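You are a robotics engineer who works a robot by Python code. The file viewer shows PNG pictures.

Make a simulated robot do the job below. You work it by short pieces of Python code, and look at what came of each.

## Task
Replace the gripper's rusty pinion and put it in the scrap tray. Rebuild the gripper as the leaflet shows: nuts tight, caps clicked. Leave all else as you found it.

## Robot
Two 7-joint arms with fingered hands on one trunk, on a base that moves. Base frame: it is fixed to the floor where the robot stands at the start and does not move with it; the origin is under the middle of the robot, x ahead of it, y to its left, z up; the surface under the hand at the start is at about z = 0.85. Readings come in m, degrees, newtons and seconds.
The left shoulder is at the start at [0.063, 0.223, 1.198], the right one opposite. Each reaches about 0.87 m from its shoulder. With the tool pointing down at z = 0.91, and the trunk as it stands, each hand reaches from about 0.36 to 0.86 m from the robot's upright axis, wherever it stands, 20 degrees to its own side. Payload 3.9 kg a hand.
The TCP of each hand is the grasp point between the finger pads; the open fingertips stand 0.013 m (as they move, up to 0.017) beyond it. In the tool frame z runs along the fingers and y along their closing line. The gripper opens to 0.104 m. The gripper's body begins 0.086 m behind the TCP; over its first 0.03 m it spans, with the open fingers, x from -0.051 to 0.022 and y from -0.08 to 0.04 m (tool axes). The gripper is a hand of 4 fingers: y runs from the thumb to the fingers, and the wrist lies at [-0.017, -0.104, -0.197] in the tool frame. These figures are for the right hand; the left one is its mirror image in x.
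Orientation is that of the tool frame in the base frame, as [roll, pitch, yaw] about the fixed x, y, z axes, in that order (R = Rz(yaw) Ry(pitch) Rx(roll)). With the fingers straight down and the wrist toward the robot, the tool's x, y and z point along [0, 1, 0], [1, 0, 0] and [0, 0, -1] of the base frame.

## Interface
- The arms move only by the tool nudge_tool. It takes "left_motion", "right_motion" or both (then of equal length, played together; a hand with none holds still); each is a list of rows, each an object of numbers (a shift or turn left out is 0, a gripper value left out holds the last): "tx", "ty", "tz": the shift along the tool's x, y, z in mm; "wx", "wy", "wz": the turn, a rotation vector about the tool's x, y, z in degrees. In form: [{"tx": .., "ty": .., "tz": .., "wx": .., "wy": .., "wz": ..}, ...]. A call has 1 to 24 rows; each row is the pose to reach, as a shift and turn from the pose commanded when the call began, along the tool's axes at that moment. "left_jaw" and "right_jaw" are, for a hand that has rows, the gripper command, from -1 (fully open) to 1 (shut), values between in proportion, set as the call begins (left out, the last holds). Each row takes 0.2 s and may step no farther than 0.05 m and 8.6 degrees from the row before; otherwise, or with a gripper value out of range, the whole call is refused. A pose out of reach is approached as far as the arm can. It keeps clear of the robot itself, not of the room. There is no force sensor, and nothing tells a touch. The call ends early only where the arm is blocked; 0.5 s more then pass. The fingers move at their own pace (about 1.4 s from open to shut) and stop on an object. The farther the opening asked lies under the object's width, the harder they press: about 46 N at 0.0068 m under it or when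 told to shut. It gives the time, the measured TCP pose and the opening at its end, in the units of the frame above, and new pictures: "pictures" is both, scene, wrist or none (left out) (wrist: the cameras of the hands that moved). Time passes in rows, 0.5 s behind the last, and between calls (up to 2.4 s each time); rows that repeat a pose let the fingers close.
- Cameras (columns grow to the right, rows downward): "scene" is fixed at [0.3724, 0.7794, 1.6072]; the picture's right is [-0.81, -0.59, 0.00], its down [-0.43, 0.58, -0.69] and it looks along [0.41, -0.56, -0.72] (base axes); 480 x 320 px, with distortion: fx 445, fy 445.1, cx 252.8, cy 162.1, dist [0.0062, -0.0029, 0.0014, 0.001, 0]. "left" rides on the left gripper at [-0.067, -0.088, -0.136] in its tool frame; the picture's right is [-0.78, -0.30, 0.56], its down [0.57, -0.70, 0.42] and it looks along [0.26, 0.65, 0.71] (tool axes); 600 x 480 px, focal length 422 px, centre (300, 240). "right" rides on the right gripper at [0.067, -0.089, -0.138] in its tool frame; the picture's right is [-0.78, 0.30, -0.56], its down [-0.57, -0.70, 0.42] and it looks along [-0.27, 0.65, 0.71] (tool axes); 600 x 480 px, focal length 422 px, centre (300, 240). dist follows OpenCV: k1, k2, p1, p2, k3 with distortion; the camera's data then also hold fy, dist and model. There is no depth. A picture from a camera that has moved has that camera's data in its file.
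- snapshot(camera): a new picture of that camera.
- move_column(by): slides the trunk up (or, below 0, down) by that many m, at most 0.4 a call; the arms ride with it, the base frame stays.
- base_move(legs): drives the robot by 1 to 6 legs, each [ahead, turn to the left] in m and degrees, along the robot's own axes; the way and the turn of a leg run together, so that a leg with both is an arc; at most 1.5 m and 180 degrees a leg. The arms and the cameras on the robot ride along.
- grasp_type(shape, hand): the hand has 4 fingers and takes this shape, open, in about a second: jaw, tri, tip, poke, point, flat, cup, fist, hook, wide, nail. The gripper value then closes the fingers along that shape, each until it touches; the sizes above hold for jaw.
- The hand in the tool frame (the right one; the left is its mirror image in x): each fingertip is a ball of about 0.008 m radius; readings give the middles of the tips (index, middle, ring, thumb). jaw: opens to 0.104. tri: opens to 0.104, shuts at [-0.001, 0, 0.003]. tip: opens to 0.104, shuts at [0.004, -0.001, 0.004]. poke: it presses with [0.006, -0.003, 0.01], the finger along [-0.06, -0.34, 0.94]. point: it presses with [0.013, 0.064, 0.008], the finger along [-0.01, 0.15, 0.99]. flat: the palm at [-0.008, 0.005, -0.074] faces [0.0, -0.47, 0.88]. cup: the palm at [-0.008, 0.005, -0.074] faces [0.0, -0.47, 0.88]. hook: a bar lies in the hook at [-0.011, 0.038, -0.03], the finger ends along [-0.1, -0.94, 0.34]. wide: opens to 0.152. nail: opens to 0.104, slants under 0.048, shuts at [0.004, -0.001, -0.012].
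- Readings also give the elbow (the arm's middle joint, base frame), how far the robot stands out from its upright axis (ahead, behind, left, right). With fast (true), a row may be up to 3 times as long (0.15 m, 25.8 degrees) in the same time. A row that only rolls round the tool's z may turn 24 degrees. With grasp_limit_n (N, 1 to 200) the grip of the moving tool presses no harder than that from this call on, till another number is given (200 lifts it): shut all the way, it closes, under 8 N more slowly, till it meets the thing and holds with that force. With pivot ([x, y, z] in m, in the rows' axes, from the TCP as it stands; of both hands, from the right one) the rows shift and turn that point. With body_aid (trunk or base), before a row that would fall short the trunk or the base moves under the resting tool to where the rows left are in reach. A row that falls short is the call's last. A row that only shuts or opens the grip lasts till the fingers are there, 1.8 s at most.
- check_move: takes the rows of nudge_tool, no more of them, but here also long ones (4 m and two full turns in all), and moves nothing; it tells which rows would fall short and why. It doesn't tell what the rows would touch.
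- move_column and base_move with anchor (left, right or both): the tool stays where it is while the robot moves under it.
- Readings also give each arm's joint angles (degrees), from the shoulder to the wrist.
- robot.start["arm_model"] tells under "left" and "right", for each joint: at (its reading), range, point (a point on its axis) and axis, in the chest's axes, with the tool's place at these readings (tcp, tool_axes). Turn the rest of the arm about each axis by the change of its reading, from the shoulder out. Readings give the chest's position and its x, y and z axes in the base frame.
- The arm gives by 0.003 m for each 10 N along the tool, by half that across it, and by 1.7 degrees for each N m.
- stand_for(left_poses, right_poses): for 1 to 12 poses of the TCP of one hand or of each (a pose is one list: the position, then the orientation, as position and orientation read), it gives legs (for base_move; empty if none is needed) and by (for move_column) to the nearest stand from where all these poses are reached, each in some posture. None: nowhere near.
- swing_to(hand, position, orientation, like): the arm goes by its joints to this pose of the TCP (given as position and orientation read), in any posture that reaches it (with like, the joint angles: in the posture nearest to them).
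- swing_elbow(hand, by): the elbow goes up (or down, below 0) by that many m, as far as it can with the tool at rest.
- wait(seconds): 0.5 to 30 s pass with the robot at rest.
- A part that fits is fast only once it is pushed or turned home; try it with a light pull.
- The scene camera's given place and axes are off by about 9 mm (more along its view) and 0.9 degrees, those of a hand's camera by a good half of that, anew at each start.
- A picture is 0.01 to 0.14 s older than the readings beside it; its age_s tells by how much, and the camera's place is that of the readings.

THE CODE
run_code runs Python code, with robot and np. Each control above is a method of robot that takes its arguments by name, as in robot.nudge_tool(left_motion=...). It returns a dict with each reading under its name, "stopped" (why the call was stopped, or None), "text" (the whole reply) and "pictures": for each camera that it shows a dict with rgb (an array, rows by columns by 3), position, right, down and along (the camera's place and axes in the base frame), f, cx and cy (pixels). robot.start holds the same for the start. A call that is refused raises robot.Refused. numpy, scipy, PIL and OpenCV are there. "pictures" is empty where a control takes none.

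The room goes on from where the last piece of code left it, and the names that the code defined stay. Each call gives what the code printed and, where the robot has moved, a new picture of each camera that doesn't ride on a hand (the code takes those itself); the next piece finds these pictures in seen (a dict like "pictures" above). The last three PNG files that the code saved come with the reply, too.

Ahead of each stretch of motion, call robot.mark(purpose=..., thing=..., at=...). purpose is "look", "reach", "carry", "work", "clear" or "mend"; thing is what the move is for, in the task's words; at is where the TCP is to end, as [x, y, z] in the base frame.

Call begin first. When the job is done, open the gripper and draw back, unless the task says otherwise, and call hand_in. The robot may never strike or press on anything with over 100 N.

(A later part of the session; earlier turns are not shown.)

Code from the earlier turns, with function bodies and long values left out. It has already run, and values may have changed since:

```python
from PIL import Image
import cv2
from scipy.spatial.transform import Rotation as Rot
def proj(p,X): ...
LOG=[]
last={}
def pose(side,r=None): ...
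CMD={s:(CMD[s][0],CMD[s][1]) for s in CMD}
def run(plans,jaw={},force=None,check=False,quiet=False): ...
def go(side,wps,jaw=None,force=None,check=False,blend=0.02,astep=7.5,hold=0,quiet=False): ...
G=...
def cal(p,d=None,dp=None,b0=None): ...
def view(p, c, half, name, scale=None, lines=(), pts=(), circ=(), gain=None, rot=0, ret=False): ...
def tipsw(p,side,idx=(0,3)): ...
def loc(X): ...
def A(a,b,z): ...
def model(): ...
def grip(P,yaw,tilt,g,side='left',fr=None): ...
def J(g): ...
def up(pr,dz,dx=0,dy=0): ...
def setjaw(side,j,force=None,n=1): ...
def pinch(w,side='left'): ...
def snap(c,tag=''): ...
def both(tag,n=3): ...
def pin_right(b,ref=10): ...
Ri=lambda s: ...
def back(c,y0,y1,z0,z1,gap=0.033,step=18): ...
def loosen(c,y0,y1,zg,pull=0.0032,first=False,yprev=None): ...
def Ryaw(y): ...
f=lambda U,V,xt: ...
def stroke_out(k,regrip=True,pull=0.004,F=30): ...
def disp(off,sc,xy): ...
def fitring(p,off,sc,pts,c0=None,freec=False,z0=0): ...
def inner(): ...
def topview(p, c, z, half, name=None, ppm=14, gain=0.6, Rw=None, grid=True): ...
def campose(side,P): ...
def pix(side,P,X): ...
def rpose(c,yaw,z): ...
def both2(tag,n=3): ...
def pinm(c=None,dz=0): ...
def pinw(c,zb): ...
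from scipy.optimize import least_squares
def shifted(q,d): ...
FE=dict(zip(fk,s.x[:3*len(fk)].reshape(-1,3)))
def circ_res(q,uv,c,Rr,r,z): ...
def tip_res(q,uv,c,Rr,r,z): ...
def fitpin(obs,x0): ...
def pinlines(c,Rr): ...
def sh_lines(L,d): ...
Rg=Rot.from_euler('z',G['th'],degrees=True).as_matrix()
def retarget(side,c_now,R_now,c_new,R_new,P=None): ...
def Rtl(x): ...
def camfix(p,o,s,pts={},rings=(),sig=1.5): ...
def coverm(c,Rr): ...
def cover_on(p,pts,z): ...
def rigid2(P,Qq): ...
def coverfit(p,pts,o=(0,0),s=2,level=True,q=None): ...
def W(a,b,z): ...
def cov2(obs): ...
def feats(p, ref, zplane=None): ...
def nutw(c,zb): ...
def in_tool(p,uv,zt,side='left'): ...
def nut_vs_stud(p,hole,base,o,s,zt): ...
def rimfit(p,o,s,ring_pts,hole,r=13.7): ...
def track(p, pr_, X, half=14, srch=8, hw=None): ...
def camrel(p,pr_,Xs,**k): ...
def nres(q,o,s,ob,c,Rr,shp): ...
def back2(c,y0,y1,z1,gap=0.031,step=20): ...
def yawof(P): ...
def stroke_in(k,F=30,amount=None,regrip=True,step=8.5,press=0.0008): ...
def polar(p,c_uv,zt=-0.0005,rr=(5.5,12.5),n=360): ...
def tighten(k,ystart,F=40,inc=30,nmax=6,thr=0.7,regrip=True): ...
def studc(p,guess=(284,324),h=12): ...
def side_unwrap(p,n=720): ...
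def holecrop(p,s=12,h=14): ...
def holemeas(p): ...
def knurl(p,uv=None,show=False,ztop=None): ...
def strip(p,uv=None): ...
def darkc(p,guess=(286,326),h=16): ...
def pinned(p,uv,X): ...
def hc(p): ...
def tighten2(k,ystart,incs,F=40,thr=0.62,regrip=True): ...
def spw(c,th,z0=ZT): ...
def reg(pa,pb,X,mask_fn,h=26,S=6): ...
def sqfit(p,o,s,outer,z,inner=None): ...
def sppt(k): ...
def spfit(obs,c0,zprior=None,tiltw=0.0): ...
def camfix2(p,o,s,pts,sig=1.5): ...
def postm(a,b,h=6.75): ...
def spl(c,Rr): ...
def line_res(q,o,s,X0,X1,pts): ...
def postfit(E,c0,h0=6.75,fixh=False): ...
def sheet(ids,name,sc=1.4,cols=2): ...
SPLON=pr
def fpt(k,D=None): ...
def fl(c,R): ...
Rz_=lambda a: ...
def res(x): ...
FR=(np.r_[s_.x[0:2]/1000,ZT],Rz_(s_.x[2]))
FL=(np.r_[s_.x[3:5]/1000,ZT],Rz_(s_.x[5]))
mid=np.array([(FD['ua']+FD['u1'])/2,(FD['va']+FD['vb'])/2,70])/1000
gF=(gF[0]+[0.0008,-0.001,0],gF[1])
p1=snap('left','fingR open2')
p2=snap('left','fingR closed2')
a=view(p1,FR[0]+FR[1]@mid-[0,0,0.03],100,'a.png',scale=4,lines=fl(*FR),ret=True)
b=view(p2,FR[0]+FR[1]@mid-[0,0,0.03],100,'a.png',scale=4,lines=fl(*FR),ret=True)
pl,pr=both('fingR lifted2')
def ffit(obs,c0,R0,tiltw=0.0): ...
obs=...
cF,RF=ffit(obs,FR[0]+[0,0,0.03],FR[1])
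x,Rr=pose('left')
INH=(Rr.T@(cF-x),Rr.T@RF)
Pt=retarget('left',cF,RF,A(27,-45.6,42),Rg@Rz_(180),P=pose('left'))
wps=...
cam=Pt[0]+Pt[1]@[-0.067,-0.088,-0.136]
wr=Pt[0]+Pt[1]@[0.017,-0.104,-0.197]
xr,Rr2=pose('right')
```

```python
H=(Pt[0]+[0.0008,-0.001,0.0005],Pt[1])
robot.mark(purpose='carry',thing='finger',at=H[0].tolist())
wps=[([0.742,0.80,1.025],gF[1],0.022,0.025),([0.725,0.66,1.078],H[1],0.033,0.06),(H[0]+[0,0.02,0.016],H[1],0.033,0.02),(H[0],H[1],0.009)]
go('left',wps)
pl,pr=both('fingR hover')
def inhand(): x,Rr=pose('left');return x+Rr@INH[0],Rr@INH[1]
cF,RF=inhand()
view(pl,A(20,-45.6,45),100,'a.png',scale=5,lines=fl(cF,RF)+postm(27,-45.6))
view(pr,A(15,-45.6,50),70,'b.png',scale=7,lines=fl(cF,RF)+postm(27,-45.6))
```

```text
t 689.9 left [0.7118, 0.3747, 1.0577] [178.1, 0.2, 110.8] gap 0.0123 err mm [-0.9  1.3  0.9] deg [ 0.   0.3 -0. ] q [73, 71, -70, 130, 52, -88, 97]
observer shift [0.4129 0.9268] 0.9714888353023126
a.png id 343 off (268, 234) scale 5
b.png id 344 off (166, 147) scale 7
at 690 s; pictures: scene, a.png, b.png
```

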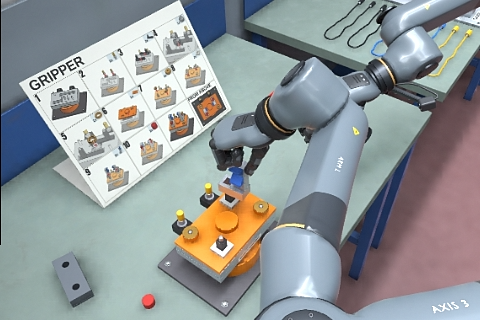

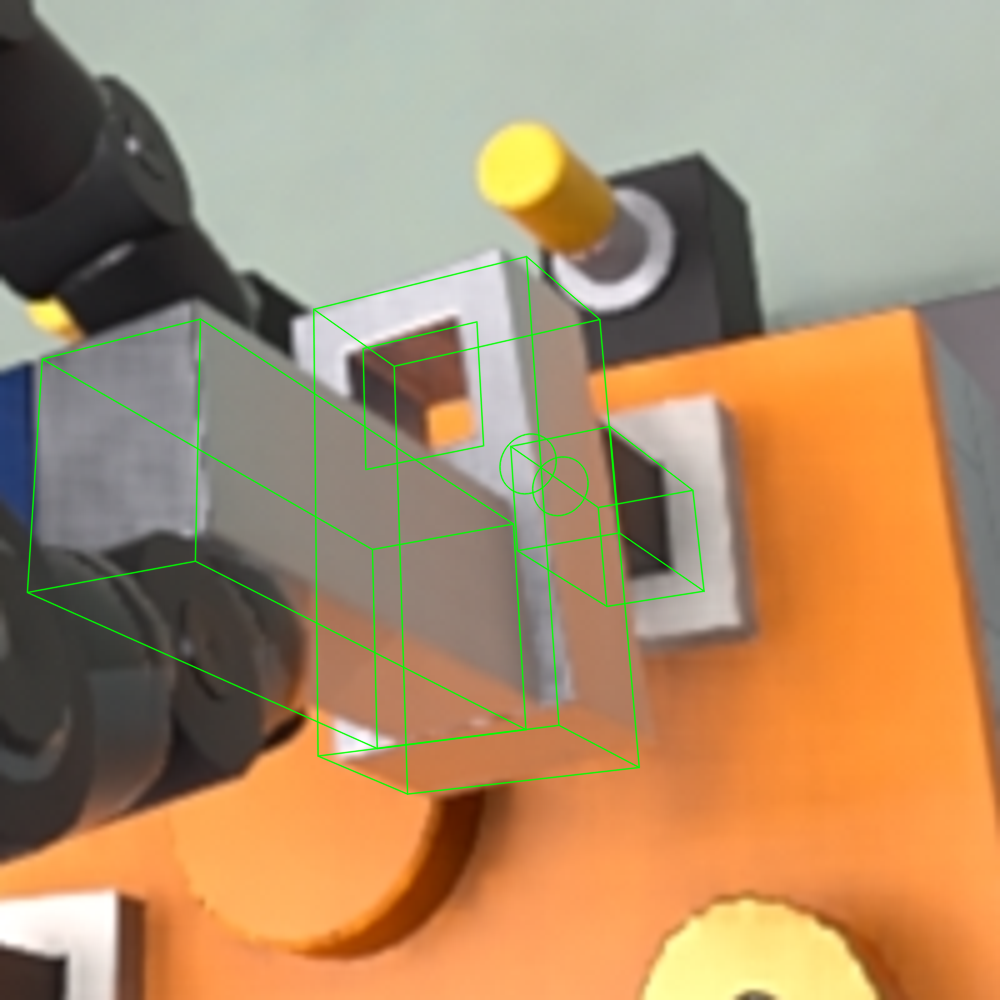

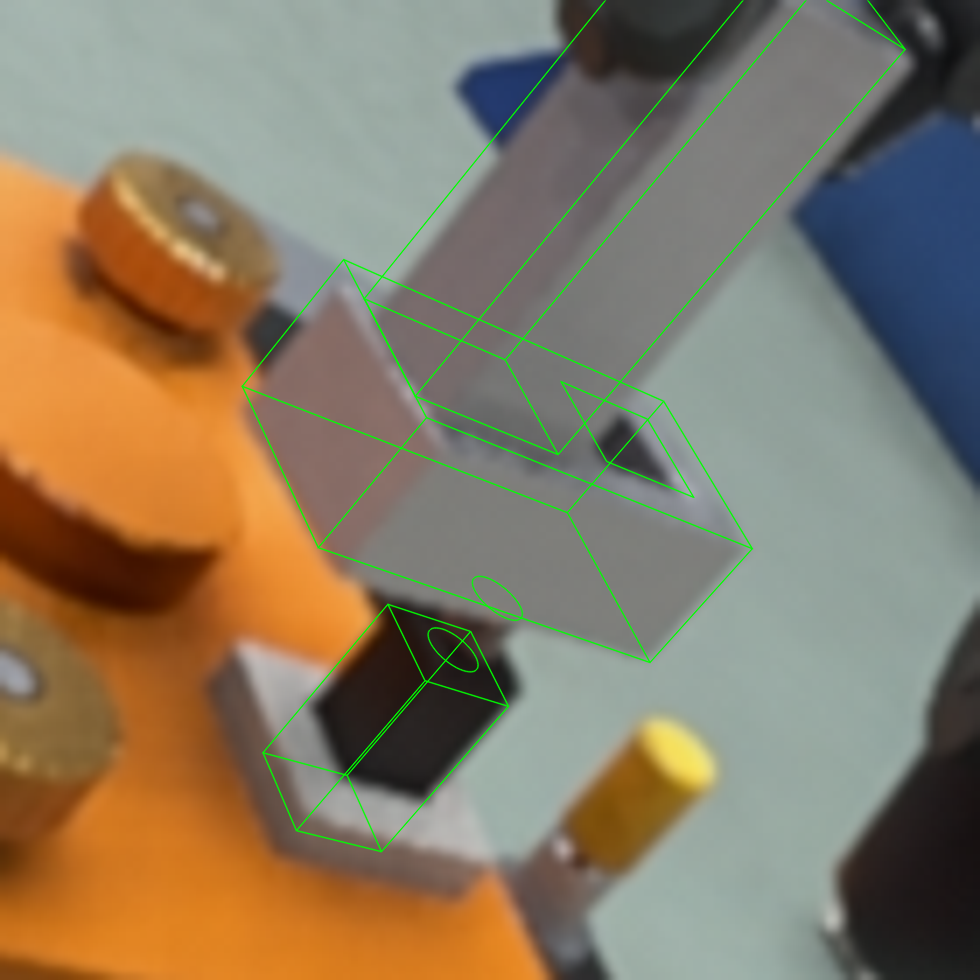

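```python
view(pl,(368,330),80,'a.png',scale=7,gain=0.9)
view(pr,(240,230),55,'b.png',scale=10,gain=0.8)
view(SPLON,A(27,-45.6,15),35,'c.png',scale=14,gain=0.8)
print(FE)
```

```text
a.png id 343 off (288, 250) scale 7
b.png id 344 off (185, 175) scale 10
c.png id 338 off (188, 215) scale 14
{'b++': array([13.5976, 19.4251, -7.5135]), 'b-+': array([-13.1835,  19.6635,  -7.5815]), 'b+-': array([ 13.4   , -19.8186,  -7.6585]), 'b--': array([-13.0648, -20.265 ,  -7.6496]), 'rRi': array([19.1263, 23.837 , -7.9009]), 'rRo': array([35.519 , 24.2112, -8.0585]), 'rLi': array([-19.6946, -23.494 ,  -7.6128]), 'rLo': array([-36.1779, -22.3418,  -7.7009]), 'sh': array([-0.0001, -0.    ,  1.8996])}
at 690 s; pictures: a.png, b.png, c.png
```

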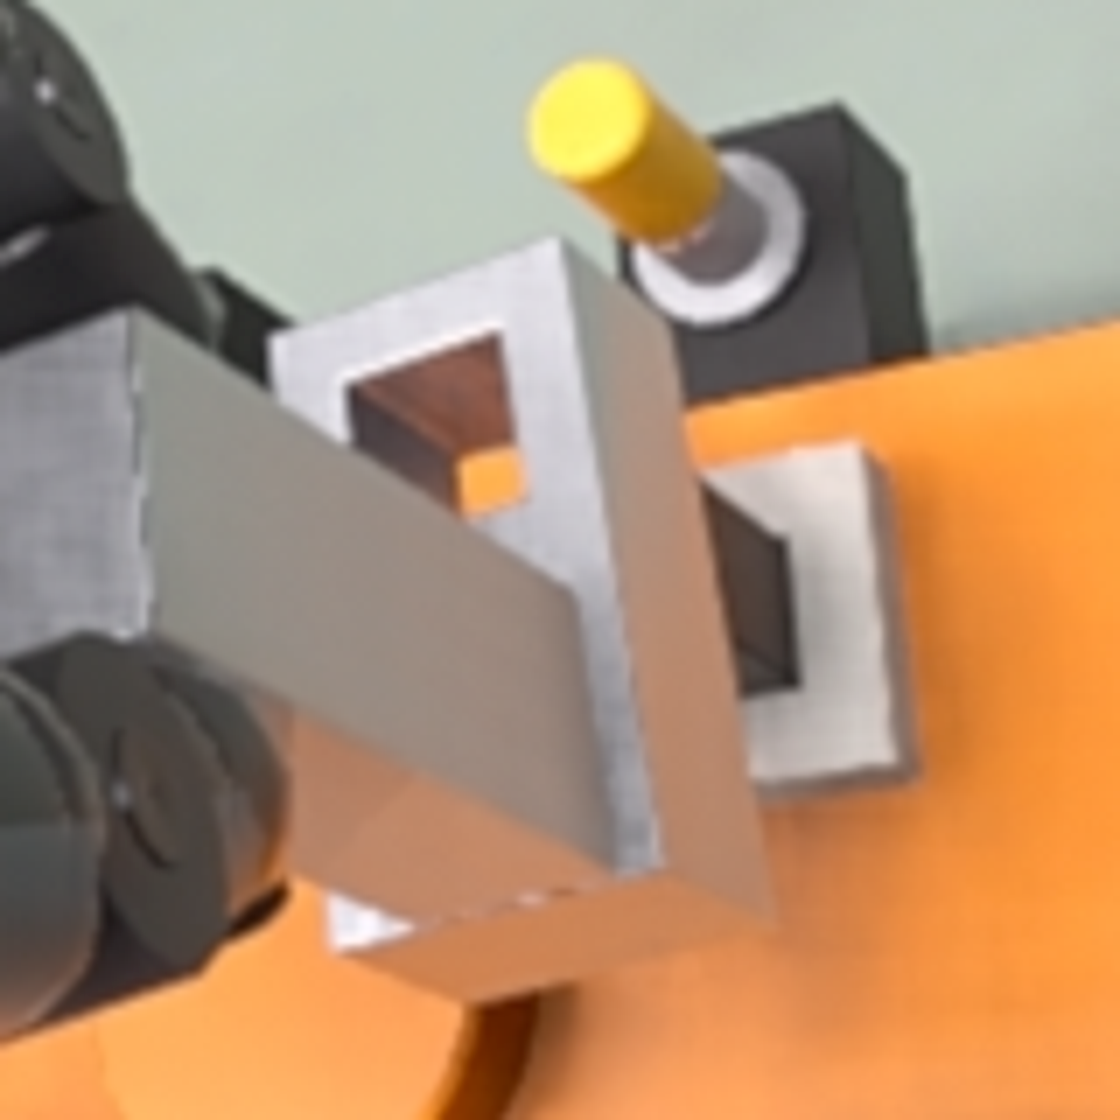

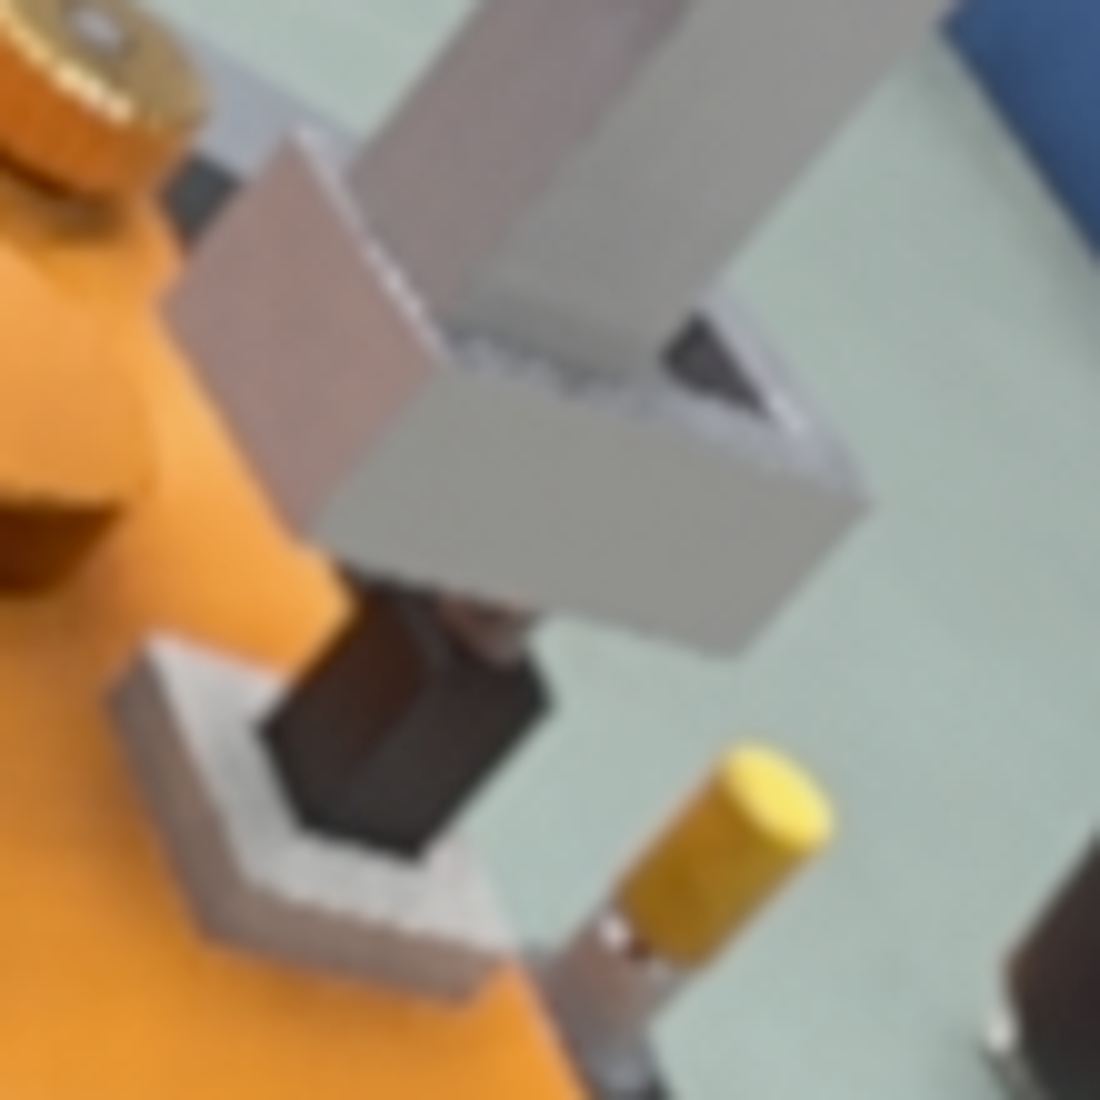

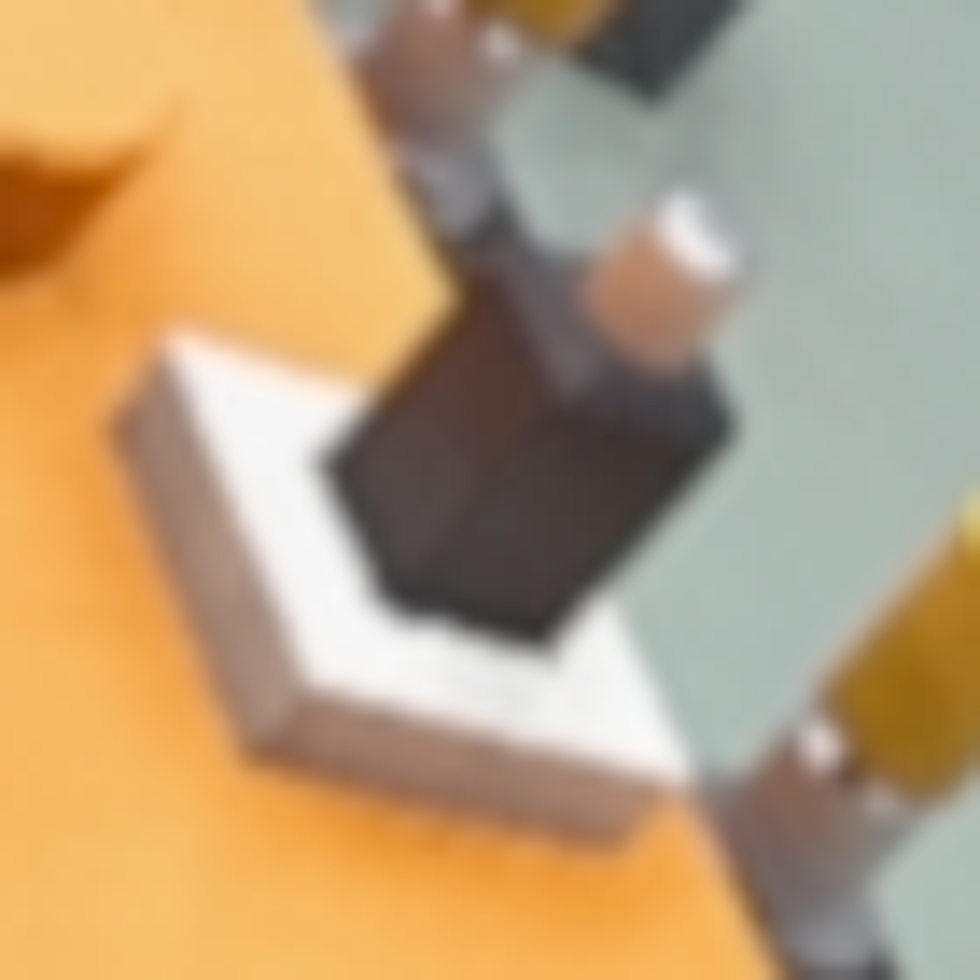

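```python
def bundle(views,post_ab,c0,R0,sig=1.5,tiltw=0.0):
    # views: (pic,off,scale,spacer pts,post edges,finger pts)
    Q=[cal(v[0]) for v in views];n=len(views)
    def un(x):
        c=c0+x[:3]/1000;Rr=Rot.from_rotvec(x[3:6],degrees=True).as_matrix()@R0
        return c,Rr,A(post_ab[0]+x[6],post_ab[1]+x[7],0),Rg@Rz_(x[8]),[x[9+3*i:12+3*i] for i in range(n)]
    def res(x):
        c,Rr,cs,Rs,D=un(x);r=[]
        for q0,d,(p,o,s,sp,pe,fp) in zip(Q,D,views):
            q=shifted(q0,d)
            for k,xy in sp.items():
                if isinstance(k,str): X=cs+Rs@(sppt(k)*[0.985,0.985,1])
                else: X=A(post_ab[0]+k[0],post_ab[1]+k[1],k[2])
                r+=list(proj(q,X)-disp(o,s,xy))
            for (sa,sb),pts in pe.items():
                a=post_ab[0]+sa*6.7;b=post_ab[1]+sb*6.7;r+=line_res(q,o,s,A(a,b,0),A(a,b,26),pts)
            for k,xy in fp.items(): r+=list(proj(q,c+Rr@fpt(k))-disp(o,s,xy))
            r+=list(d/sig*0.6)
        return r+[x[6]*1.5,x[7]*1.5,x[8]*0.2]+list(x[3:5]*tiltw)
    s_=least_squares(res,np.zeros(9+3*n),loss='soft_l1');c,Rr,cs,Rs,D=un(s_.x)
    print('finger hole',loc(c),'off',(np.array(loc(c))[:2]-post_ab).round(2),'yaw',round(np.degrees(np.arctan2(Rr[1,0],Rr[0,0]))-G['th'],2),'lean',np.degrees(Rr[:2,2]).round(2),'spacer',s_.x[6:9].round(2),'cams',np.round(D,1).tolist(),'rms',np.sqrt(np.mean(s_.fun**2)).round(2))
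    return c,Rr,(cs,Rs),D
PR_=(27,-45.6)
V=[(pl,(288,250),7,{'o4':(863,440),'o3':(897,763),'b4':(886,465),'b3':(920,780),'i4':(786,538),'i3':(802,686)},{(1,-1):[(703,478),(778,540)],(-1,-1):[(740,645),(792,680)]},
    {'f1':(268,337),'f2':(560,235),'f3':(664,865),'f4':(333,950),'g2':(672,325),'g3':(775,922),'g4':(470,1007),'h1':(346,383),'h2':(501,331),'h3':(529,501),'k1':(458,460),'t2':(134,305),'s2':(575,590),'s3':(618,875),'s4':(415,930)}),
   (pr,(185,175),10,{'o2':(152,632),'b2':(105,695),'o3':(243,880),'b3':(205,935),'o4':(520,957),'b4':(462,1005),'i2':(255,730),'i3':(297,828),'i4':(420,863)},{(-1,1):[(265,725),(355,610)],(1,-1):[(425,845),(548,712)]},
    {'f4':(298,125),'g4':(158,305),'f3':(447,365),'g3':(303,540),'f2':(875,503),'g2':(738,660),'h1':(703,308),'h2':(778,425)})]
cF,RF,SP_,D=bundle(V,PR_,cF,RF)
view(pl,(368,330),80,'a.png',scale=7,gain=0.9,lines=sh_lines(fl(cF,RF)+postm(*PR_)+spl(*SP_),D[0]))
view(pr,(240,230),55,'b.png',scale=10,gain=0.8,lines=sh_lines(fl(cF,RF)+postm(*PR_)+spl(*SP_),D[1]))
```

```text
finger hole [ 27.  -44.   40.5] off [0.  1.6] yaw -174.01 lean [0.66 0.69] spacer [ 0.19  0.06 -0.99] cams [[-0.4, -0.5, -1.6], [-1.9, -1.7, -0.2]] rms 0.54
a.png id 343 off (288, 250) scale 7
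b.png id 344 off (185, 175) scale 10
at 690 s; pictures: a.png, b.png
```

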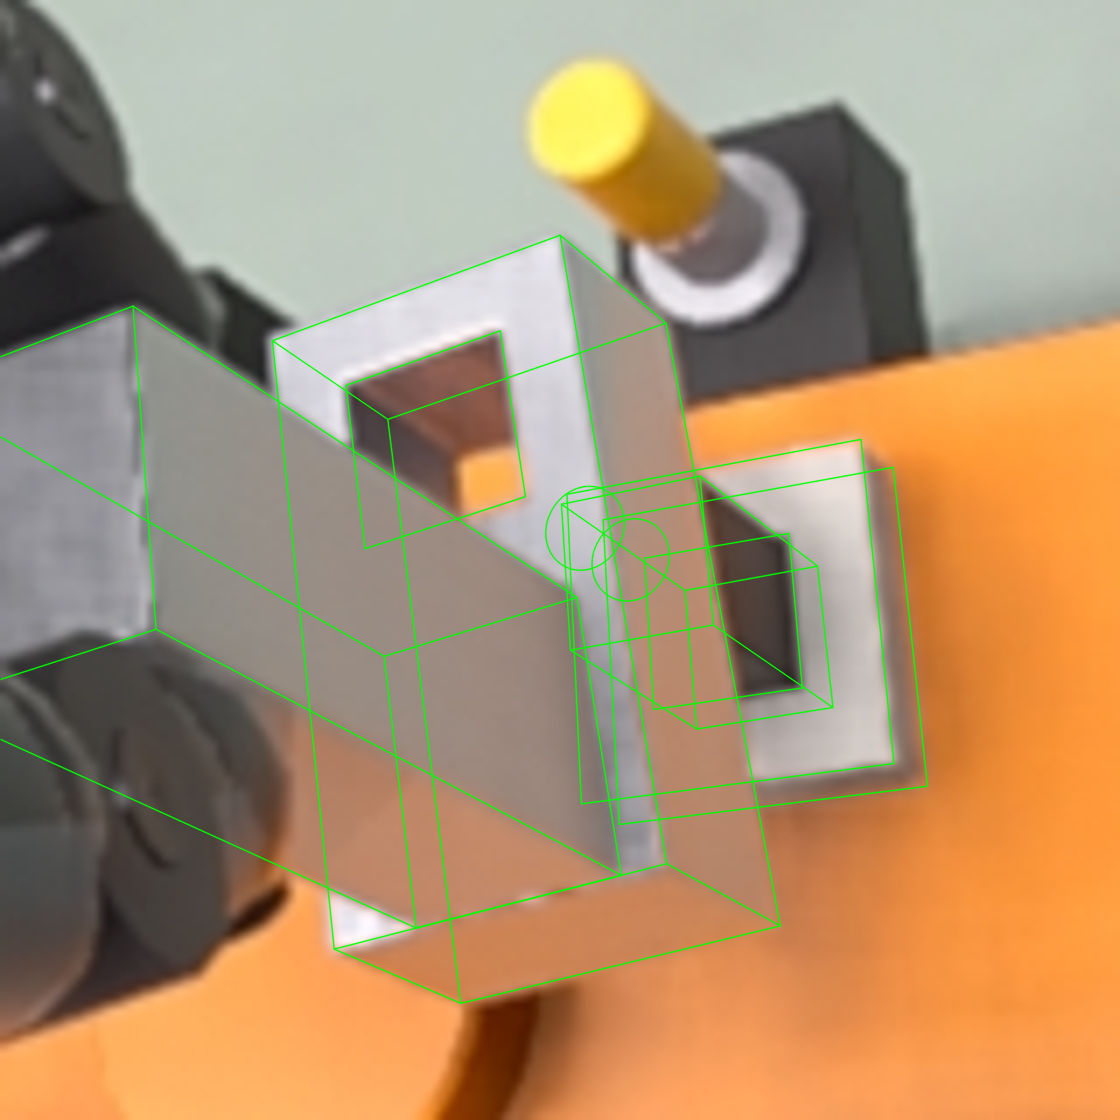

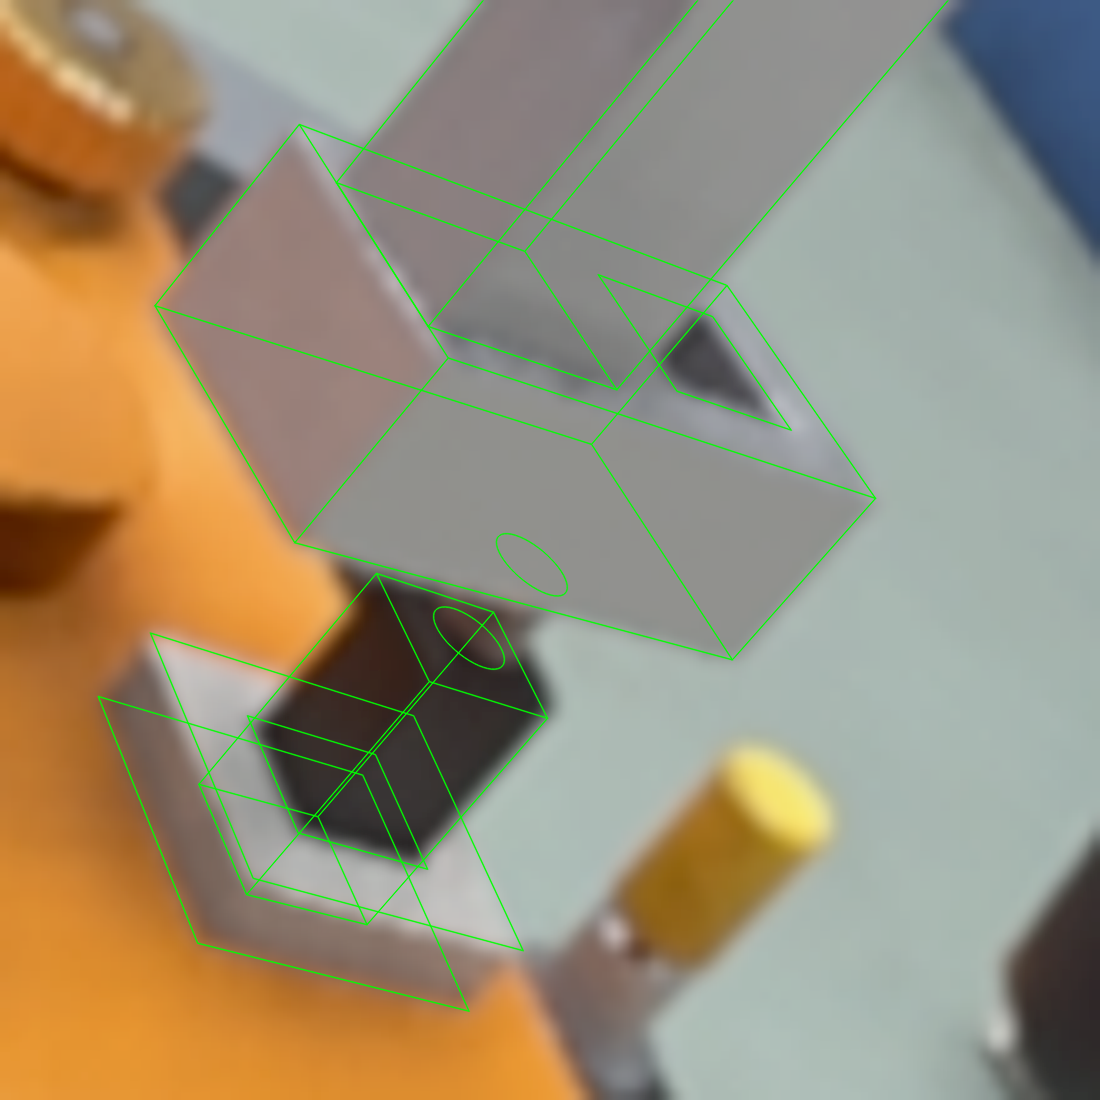

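```python
RT=Rg@Rz_(180)
T1=retarget('left',cF,RF,A(*PR_,39),RT);T2=up(T1,-0.0075)
robot.mark(purpose='carry',thing='finger',at=up(T1,-0.031)[0].tolist())
go('left',[(T1[0],T1[1],0.003),(T2[0],T2[1],0.003)],blend=0.001,astep=3)
pl,pr=both('fingR entering')
cF,RF=A(*PR_,31.5),RT
view(pl,(368,330),80,'a.png',scale=7,gain=0.9)
view(pr,(240,230),55,'b.png',scale=10,gain=0.8)
```

```text
t 691.3 left [0.711, 0.3736, 1.0481] [177.0, -0.2, 104.8] gap 0.0123 err mm [-1.   0.   0.6] deg [ 0.1  0.1 -0. ] q [71, 73, -70, 131, 49, -83, 92]
a.png id 345 off (288, 250) scale 7
b.png id 346 off (185, 175) scale 10
at 691 s; pictures: scene, a.png, b.png
```

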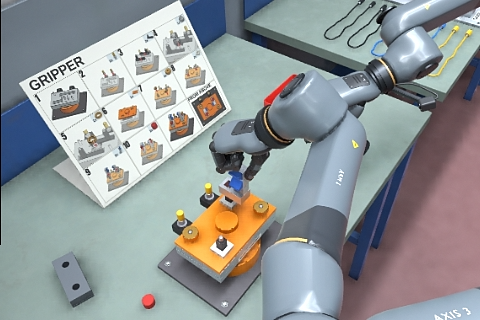

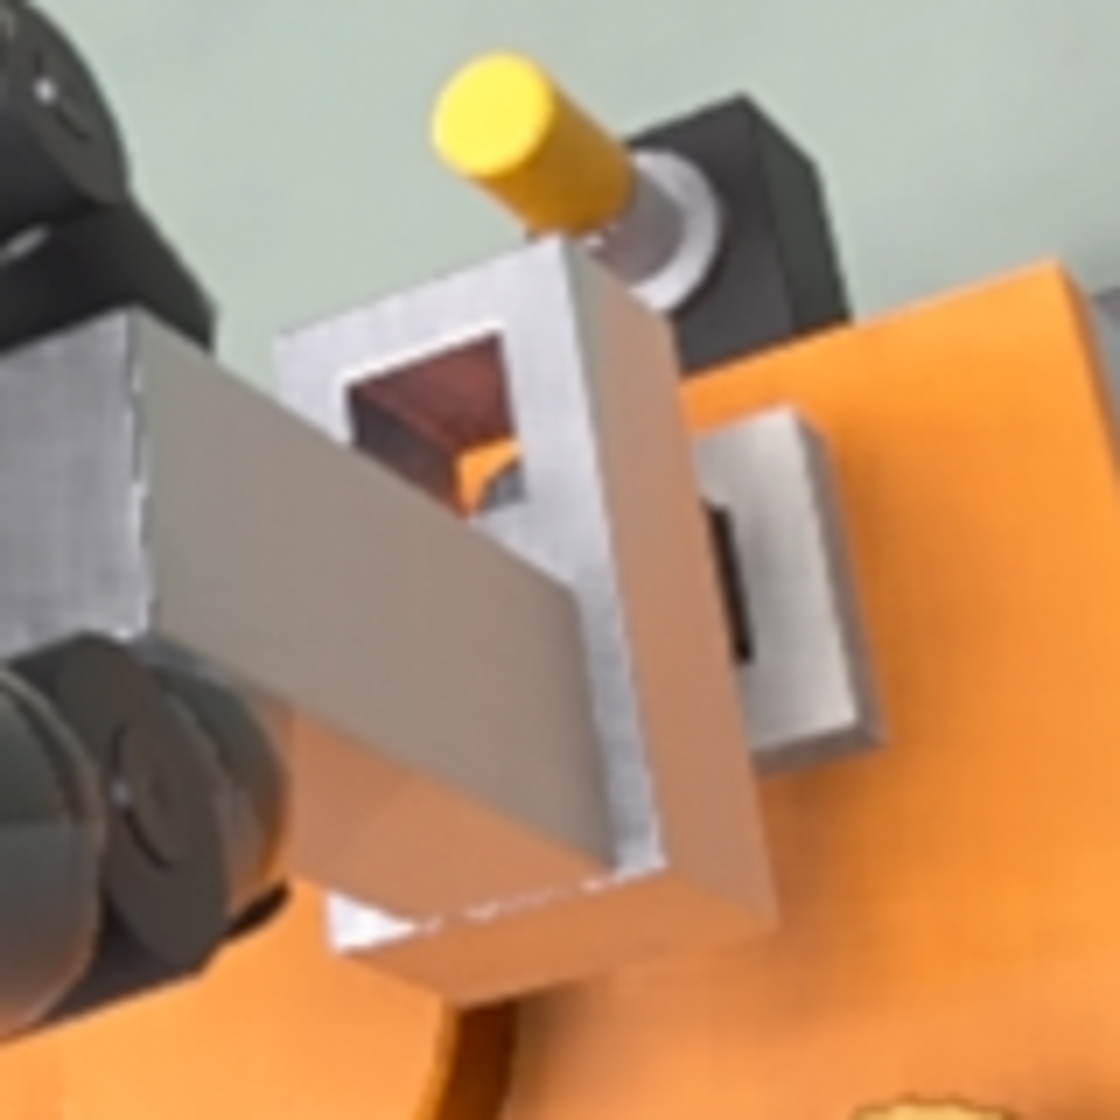

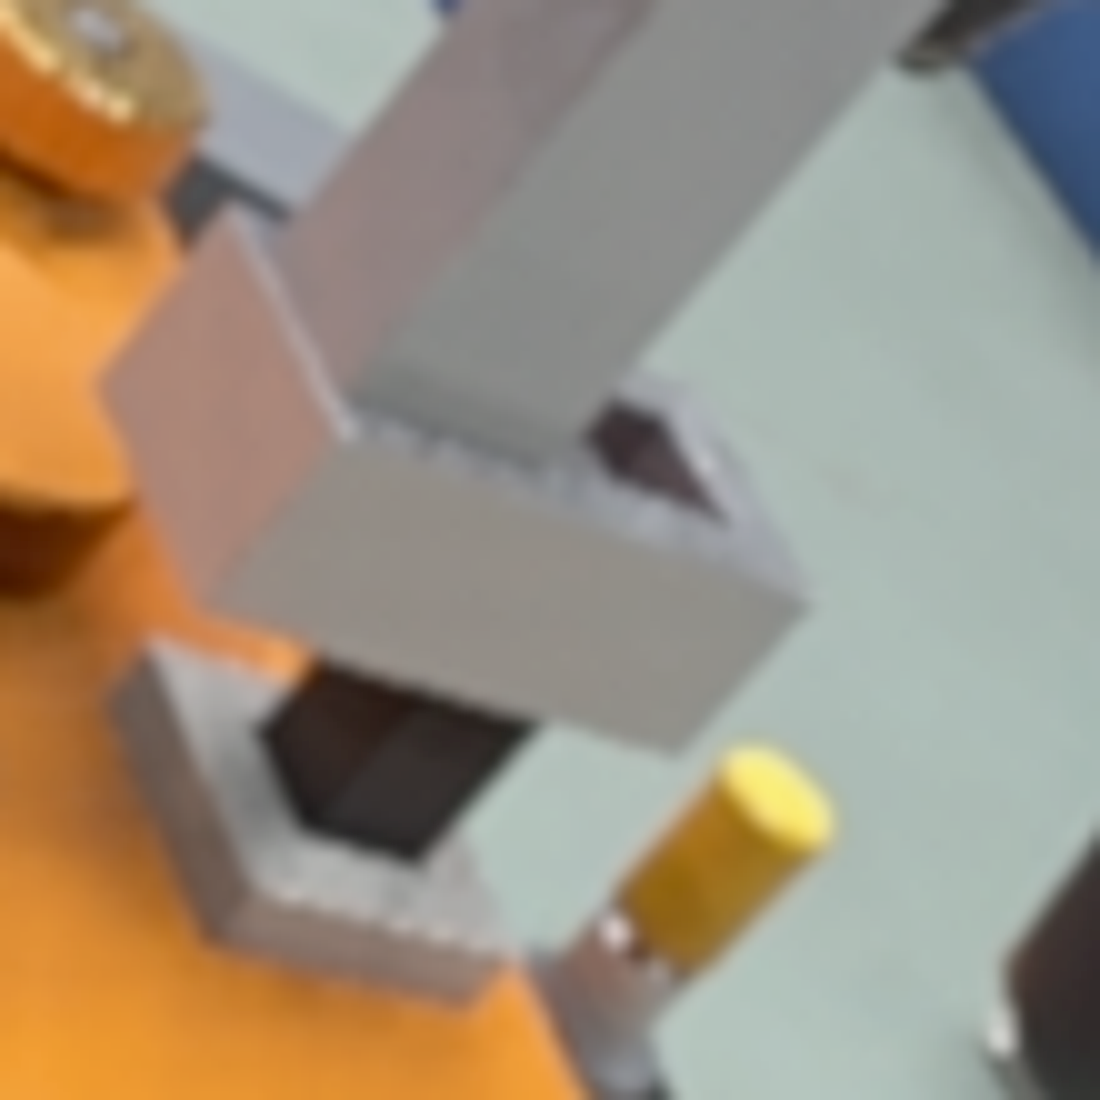

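```python
V2=[(pl,(288,250),7,{'o4':(794,404),'o3':(858,720),'b4':(823,432),'b3':(886,741),'i4':(724,507),'i3':(753,657)},{},V[0][5]),
   (pr,(185,175),10,{k:(x+1,y+2) for k,(x,y) in V[1][3].items()},{(-1,1):[(265,727),(315,660)],(1,-1):[(425,847),(535,728)]},
    {'f4':(231,205),'g4':(97,388),'f3':(347,442),'g3':(205,608),'f2':(813,603),'g2':(678,757),'h1':(658,408),'h2':(732,530),'f1':(680,385)})]
cF,RF,SP_,D=bundle(V2,PR_,cF,RF)
view(pl,(368,330),80,'a.png',scale=7,gain=0.9,lines=sh_lines(fl(cF,RF)+postm(*PR_)+spl(*SP_),D[0]))
```

```text
finger hole [ 27.4 -45.3  31. ] off [0.4 0.3] yaw 180.01 lean [-0.15  0.07] spacer [ 0.12  0.09 -0.92] cams [[-0.6, -0.1, -1.2], [-2.0, -1.7, -0.2]] rms 0.53
a.png id 345 off (288, 250) scale 7
at 691 s; pictures: a.png
```

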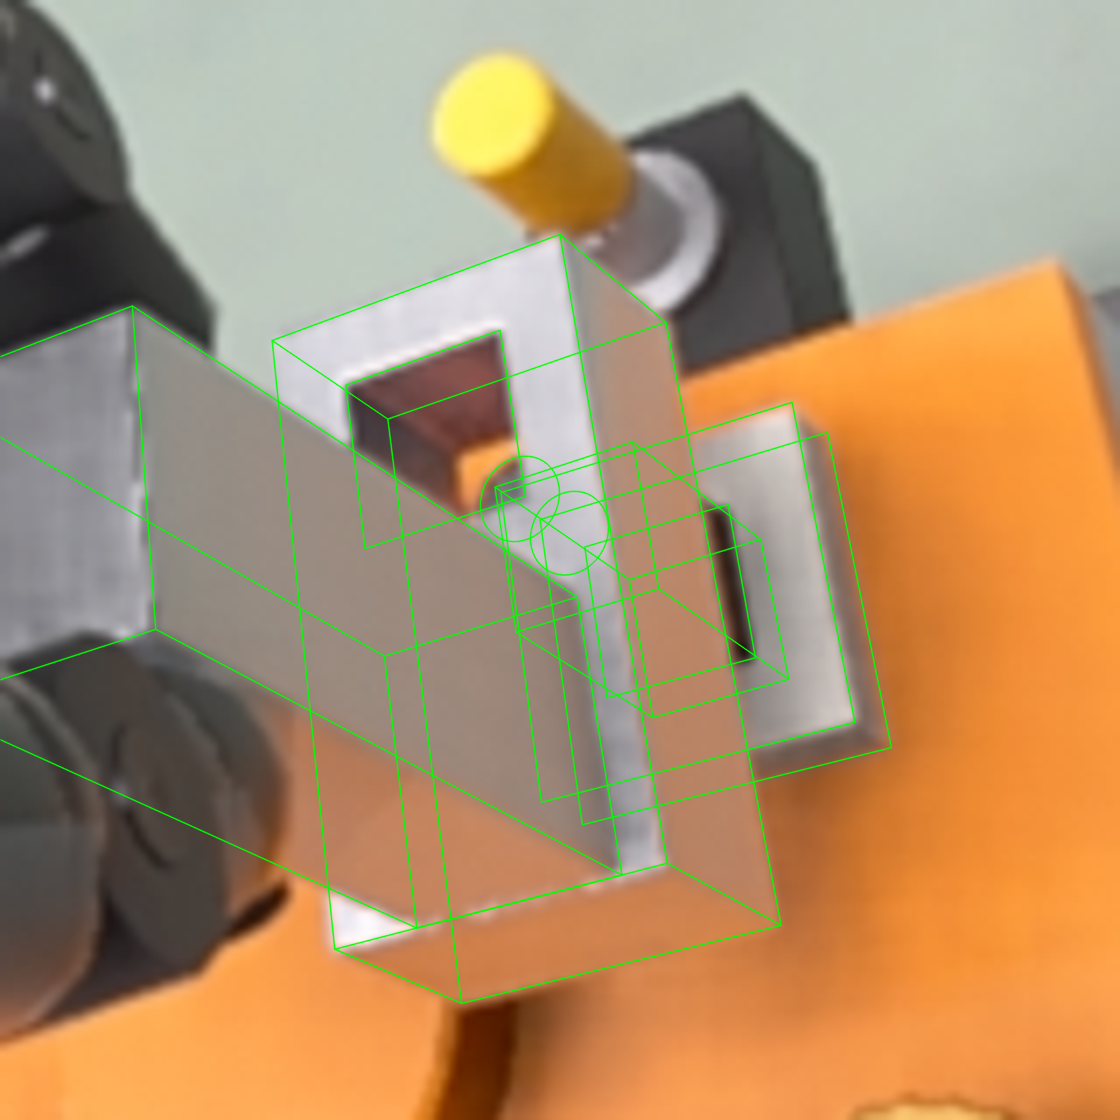

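```python
def slip(p0,p1,boxes):
    g=lambda p:cv2.Laplacian(cv2.GaussianBlur(cv2.cvtColor(p['rgb'],cv2.COLOR_RGB2GRAY).astype(np.float32),(0,0),1.0),cv2.CV_32F)
    a,b=g(p0),g(p1);out=[]
    for x,y,h in boxes:
        x,y=int(x),int(y);m=cv2.matchTemplate(b[y-h-10:y+h+10,x-h-10:x+h+10],a[y-h:y+h,x-h:x+h],cv2.TM_CCOEFF_NORMED)
        _,v,_,l=cv2.minMaxLoc(m);out.append((l[0]-10,l[1]-10,round(v,2)))
    return out
BX=[(*disp((288,250),7,(440,380)),12),(*disp((288,250),7,(630,850)),8)]
T3=up(CMD['left'],0,-0.0003,-0.0003)
go('left',[(up(T3,-0.001)[0],T3[1],0.002),(up(T3,-0.009)[0],T3[1],0.002)],blend=0.0005)
p1=snap('left','fingR on square');s=slip(pl,p1,BX);print(s)
if all(abs(a)<=2 and abs(b)<=2 and v>0.5 for a,b,v in s):
    go('left',[(up(T3,-0.0232)[0],T3[1],0.0035)])
pl2,pr2=both('fingR down2');print(slip(pl,pl2,BX))
view(pl2,(368,330),80,'a.png',scale=6,gain=0.9)
a=view(LOG[37],(240,230),55,'b.png',scale=7,gain=0.8,ret=True);b=view(pr2,(239,231),55,'b.png',scale=7,gain=0.8,ret=True)
Image.fromarray(np.hstack([a,b])).save('b.png')
```

```text
t 692.7 left [0.7119, 0.3742, 1.0385] [177.0, -0.2, 104.8] gap 0.0123 err mm [0.2 0.9 0. ] deg [ 0.1  0.1 -0. ] q [70, 72, -71, 131, 48, -83, 93]
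[(-1, 0, 0.77), (-1, 0, 0.82)]
t 694.4 left [0.7101, 0.3742, 1.0242] [177.0, -0.2, 104.8] gap 0.0123 err mm [-1.6  0.9 -0.1] deg [ 0.1  0.1 -0. ] q [69, 72, -72, 130, 45, -82, 93]
observer shift [0.5715 1.175 ] 0.9686497460989235
[(0, 0, 0.46), (-3, 1, 0.74)]
a.png id 348 off (288, 250) scale 6
b.png id 37 off (185, 175) scale 7
b.png id 349 off (184, 176) scale 7
at 695 s; pictures: scene, a.png, b.png
```

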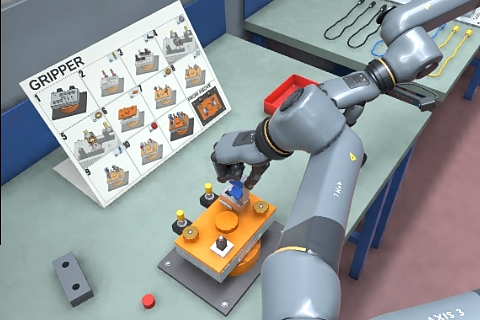

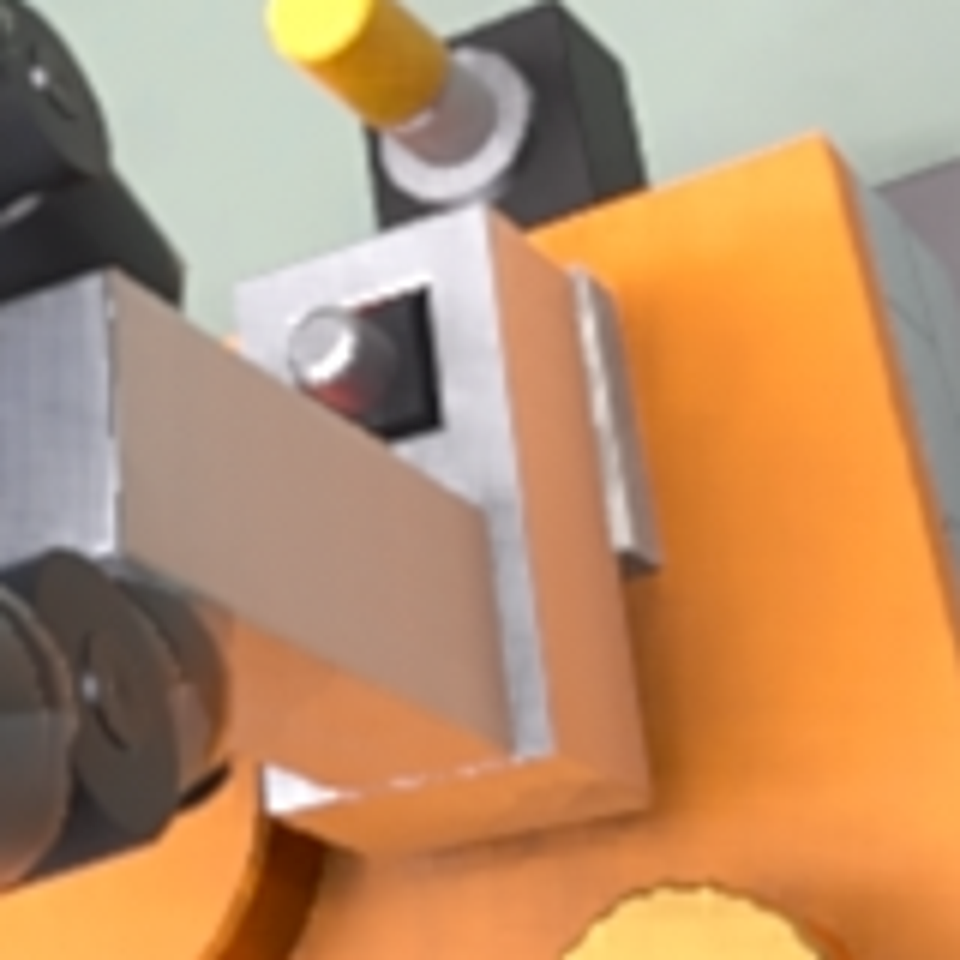

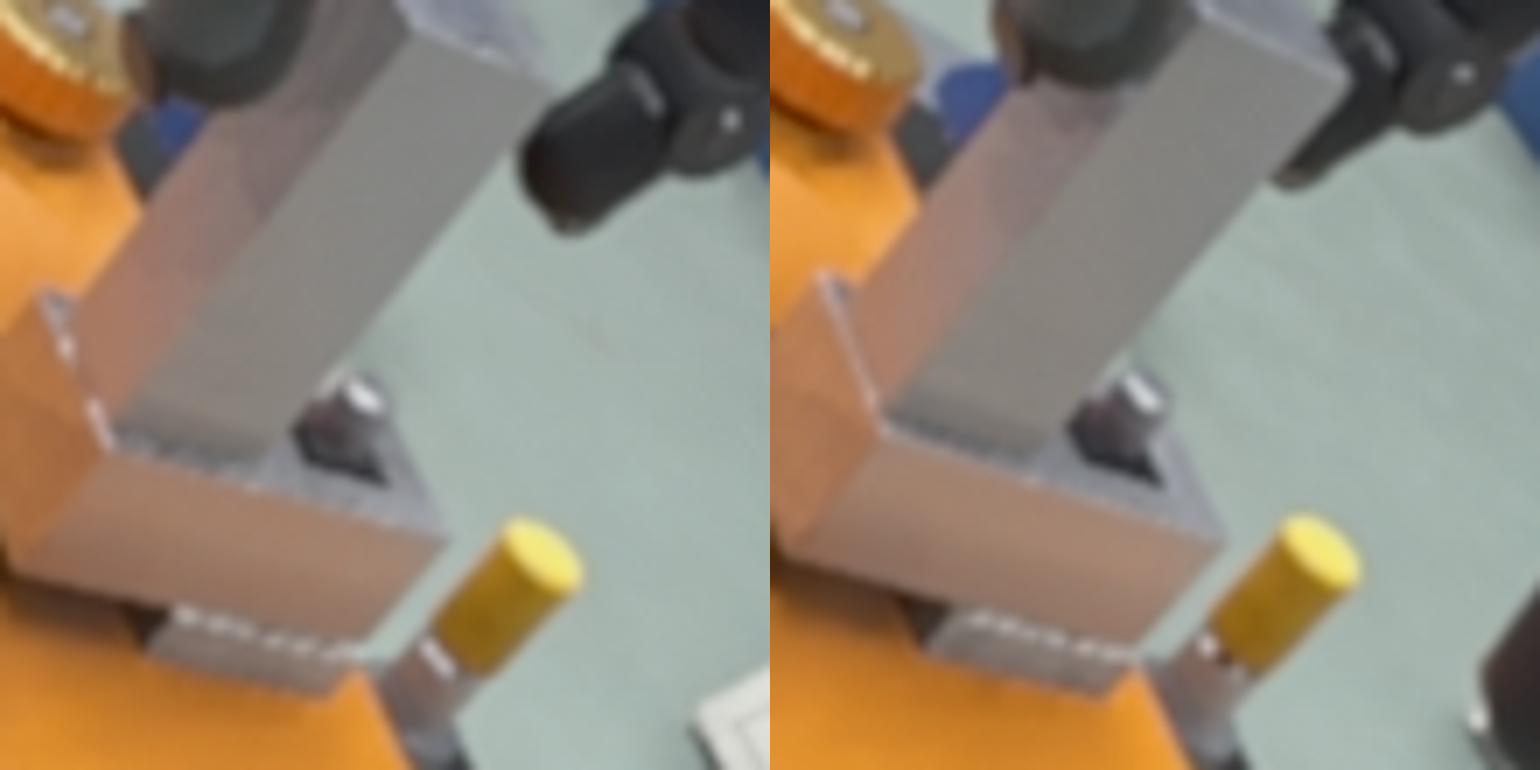

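```python
P=up(CMD['left'],-0.0005)
robot.mark(purpose='clear',thing='finger',at=up(P,0.04)[0].tolist())
run({'left':[P]},{'left':J(0.038)})
p1=snap('left','fingR placed')
cF=FL[0]+FL[1]@(mid+[0,-0.0007,0])
gF=grip(cF,91,0,0.020);gF=(gF[0]+[0.0006,-0.0012,0.0005],gF[1]);print(gF[0],yawof(gF))
go('left',[(up(P,0.035)[0],P[1],0.014)])
robot.mark(purpose='reach',thing='finger',at=gF[0].tolist())
go('left',[([0.72,0.45,1.065],gF[1],0.04,0.03),([0.772,0.68,1.01],gF[1],0.045,0.04),(up(gF,0.035)[0],gF[1],0.025,0.015),(gF[0],gF[1],0.01)])
pl,pr=both('fingL open2')
view(pl,cF-[0,0,0.03],110,'a.png',scale=4,lines=fl(*FL),circ=tipsw(pl,'left'))
a=view(LOG[37],(230,220),70,'b.png',scale=6,gain=0.8,ret=True);b=view(pr,(229,221),70,'b.png',scale=6,gain=0.8,ret=True)
Image.fromarray(np.hstack([a,b])).save('b.png')
print(pl['poses']['left'][0]+pl['poses']['left'][1]@pinch(0.020)[0]-cF)
```

```text
t 696.1 left [0.7099, 0.3738, 1.0241] [177.0, -0.2, 104.8] gap 0.0397 err mm [-1.8  0.5  0.3] deg [ 0.1  0.1 -0. ] q [70, 72, -74, 130, 46, -82, 94]
[0.7814 0.7228 0.9242] 106.55813881240067
t 697.1 left [0.7097, 0.3744, 1.0587] [177.0, -0.1, 104.8] gap 0.0395 err mm [-2.   1.1 -0.1] deg [ 0.   0.1 -0. ] q [73, 73, -70, 131, 51, -84, 92]
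t 700.6 left [0.78, 0.7244, 0.9253] [178.2, 0.2, 106.4] gap 0.0395 err mm [-1.4  1.6  1.1] deg [ 0.3  0.  -0.2] q [54, 89, -76, 92, 61, -34, 54]
observer shift [0.7938 1.2647] 0.9721495253186826
a.png id 351 off (227, 238) scale 4
b.png id 37 off (160, 150) scale 6
b.png id 352 off (159, 151) scale 6
[-0.0008  0.0004  0.0016]
at 701 s; pictures: scene, a.png, b.png
```

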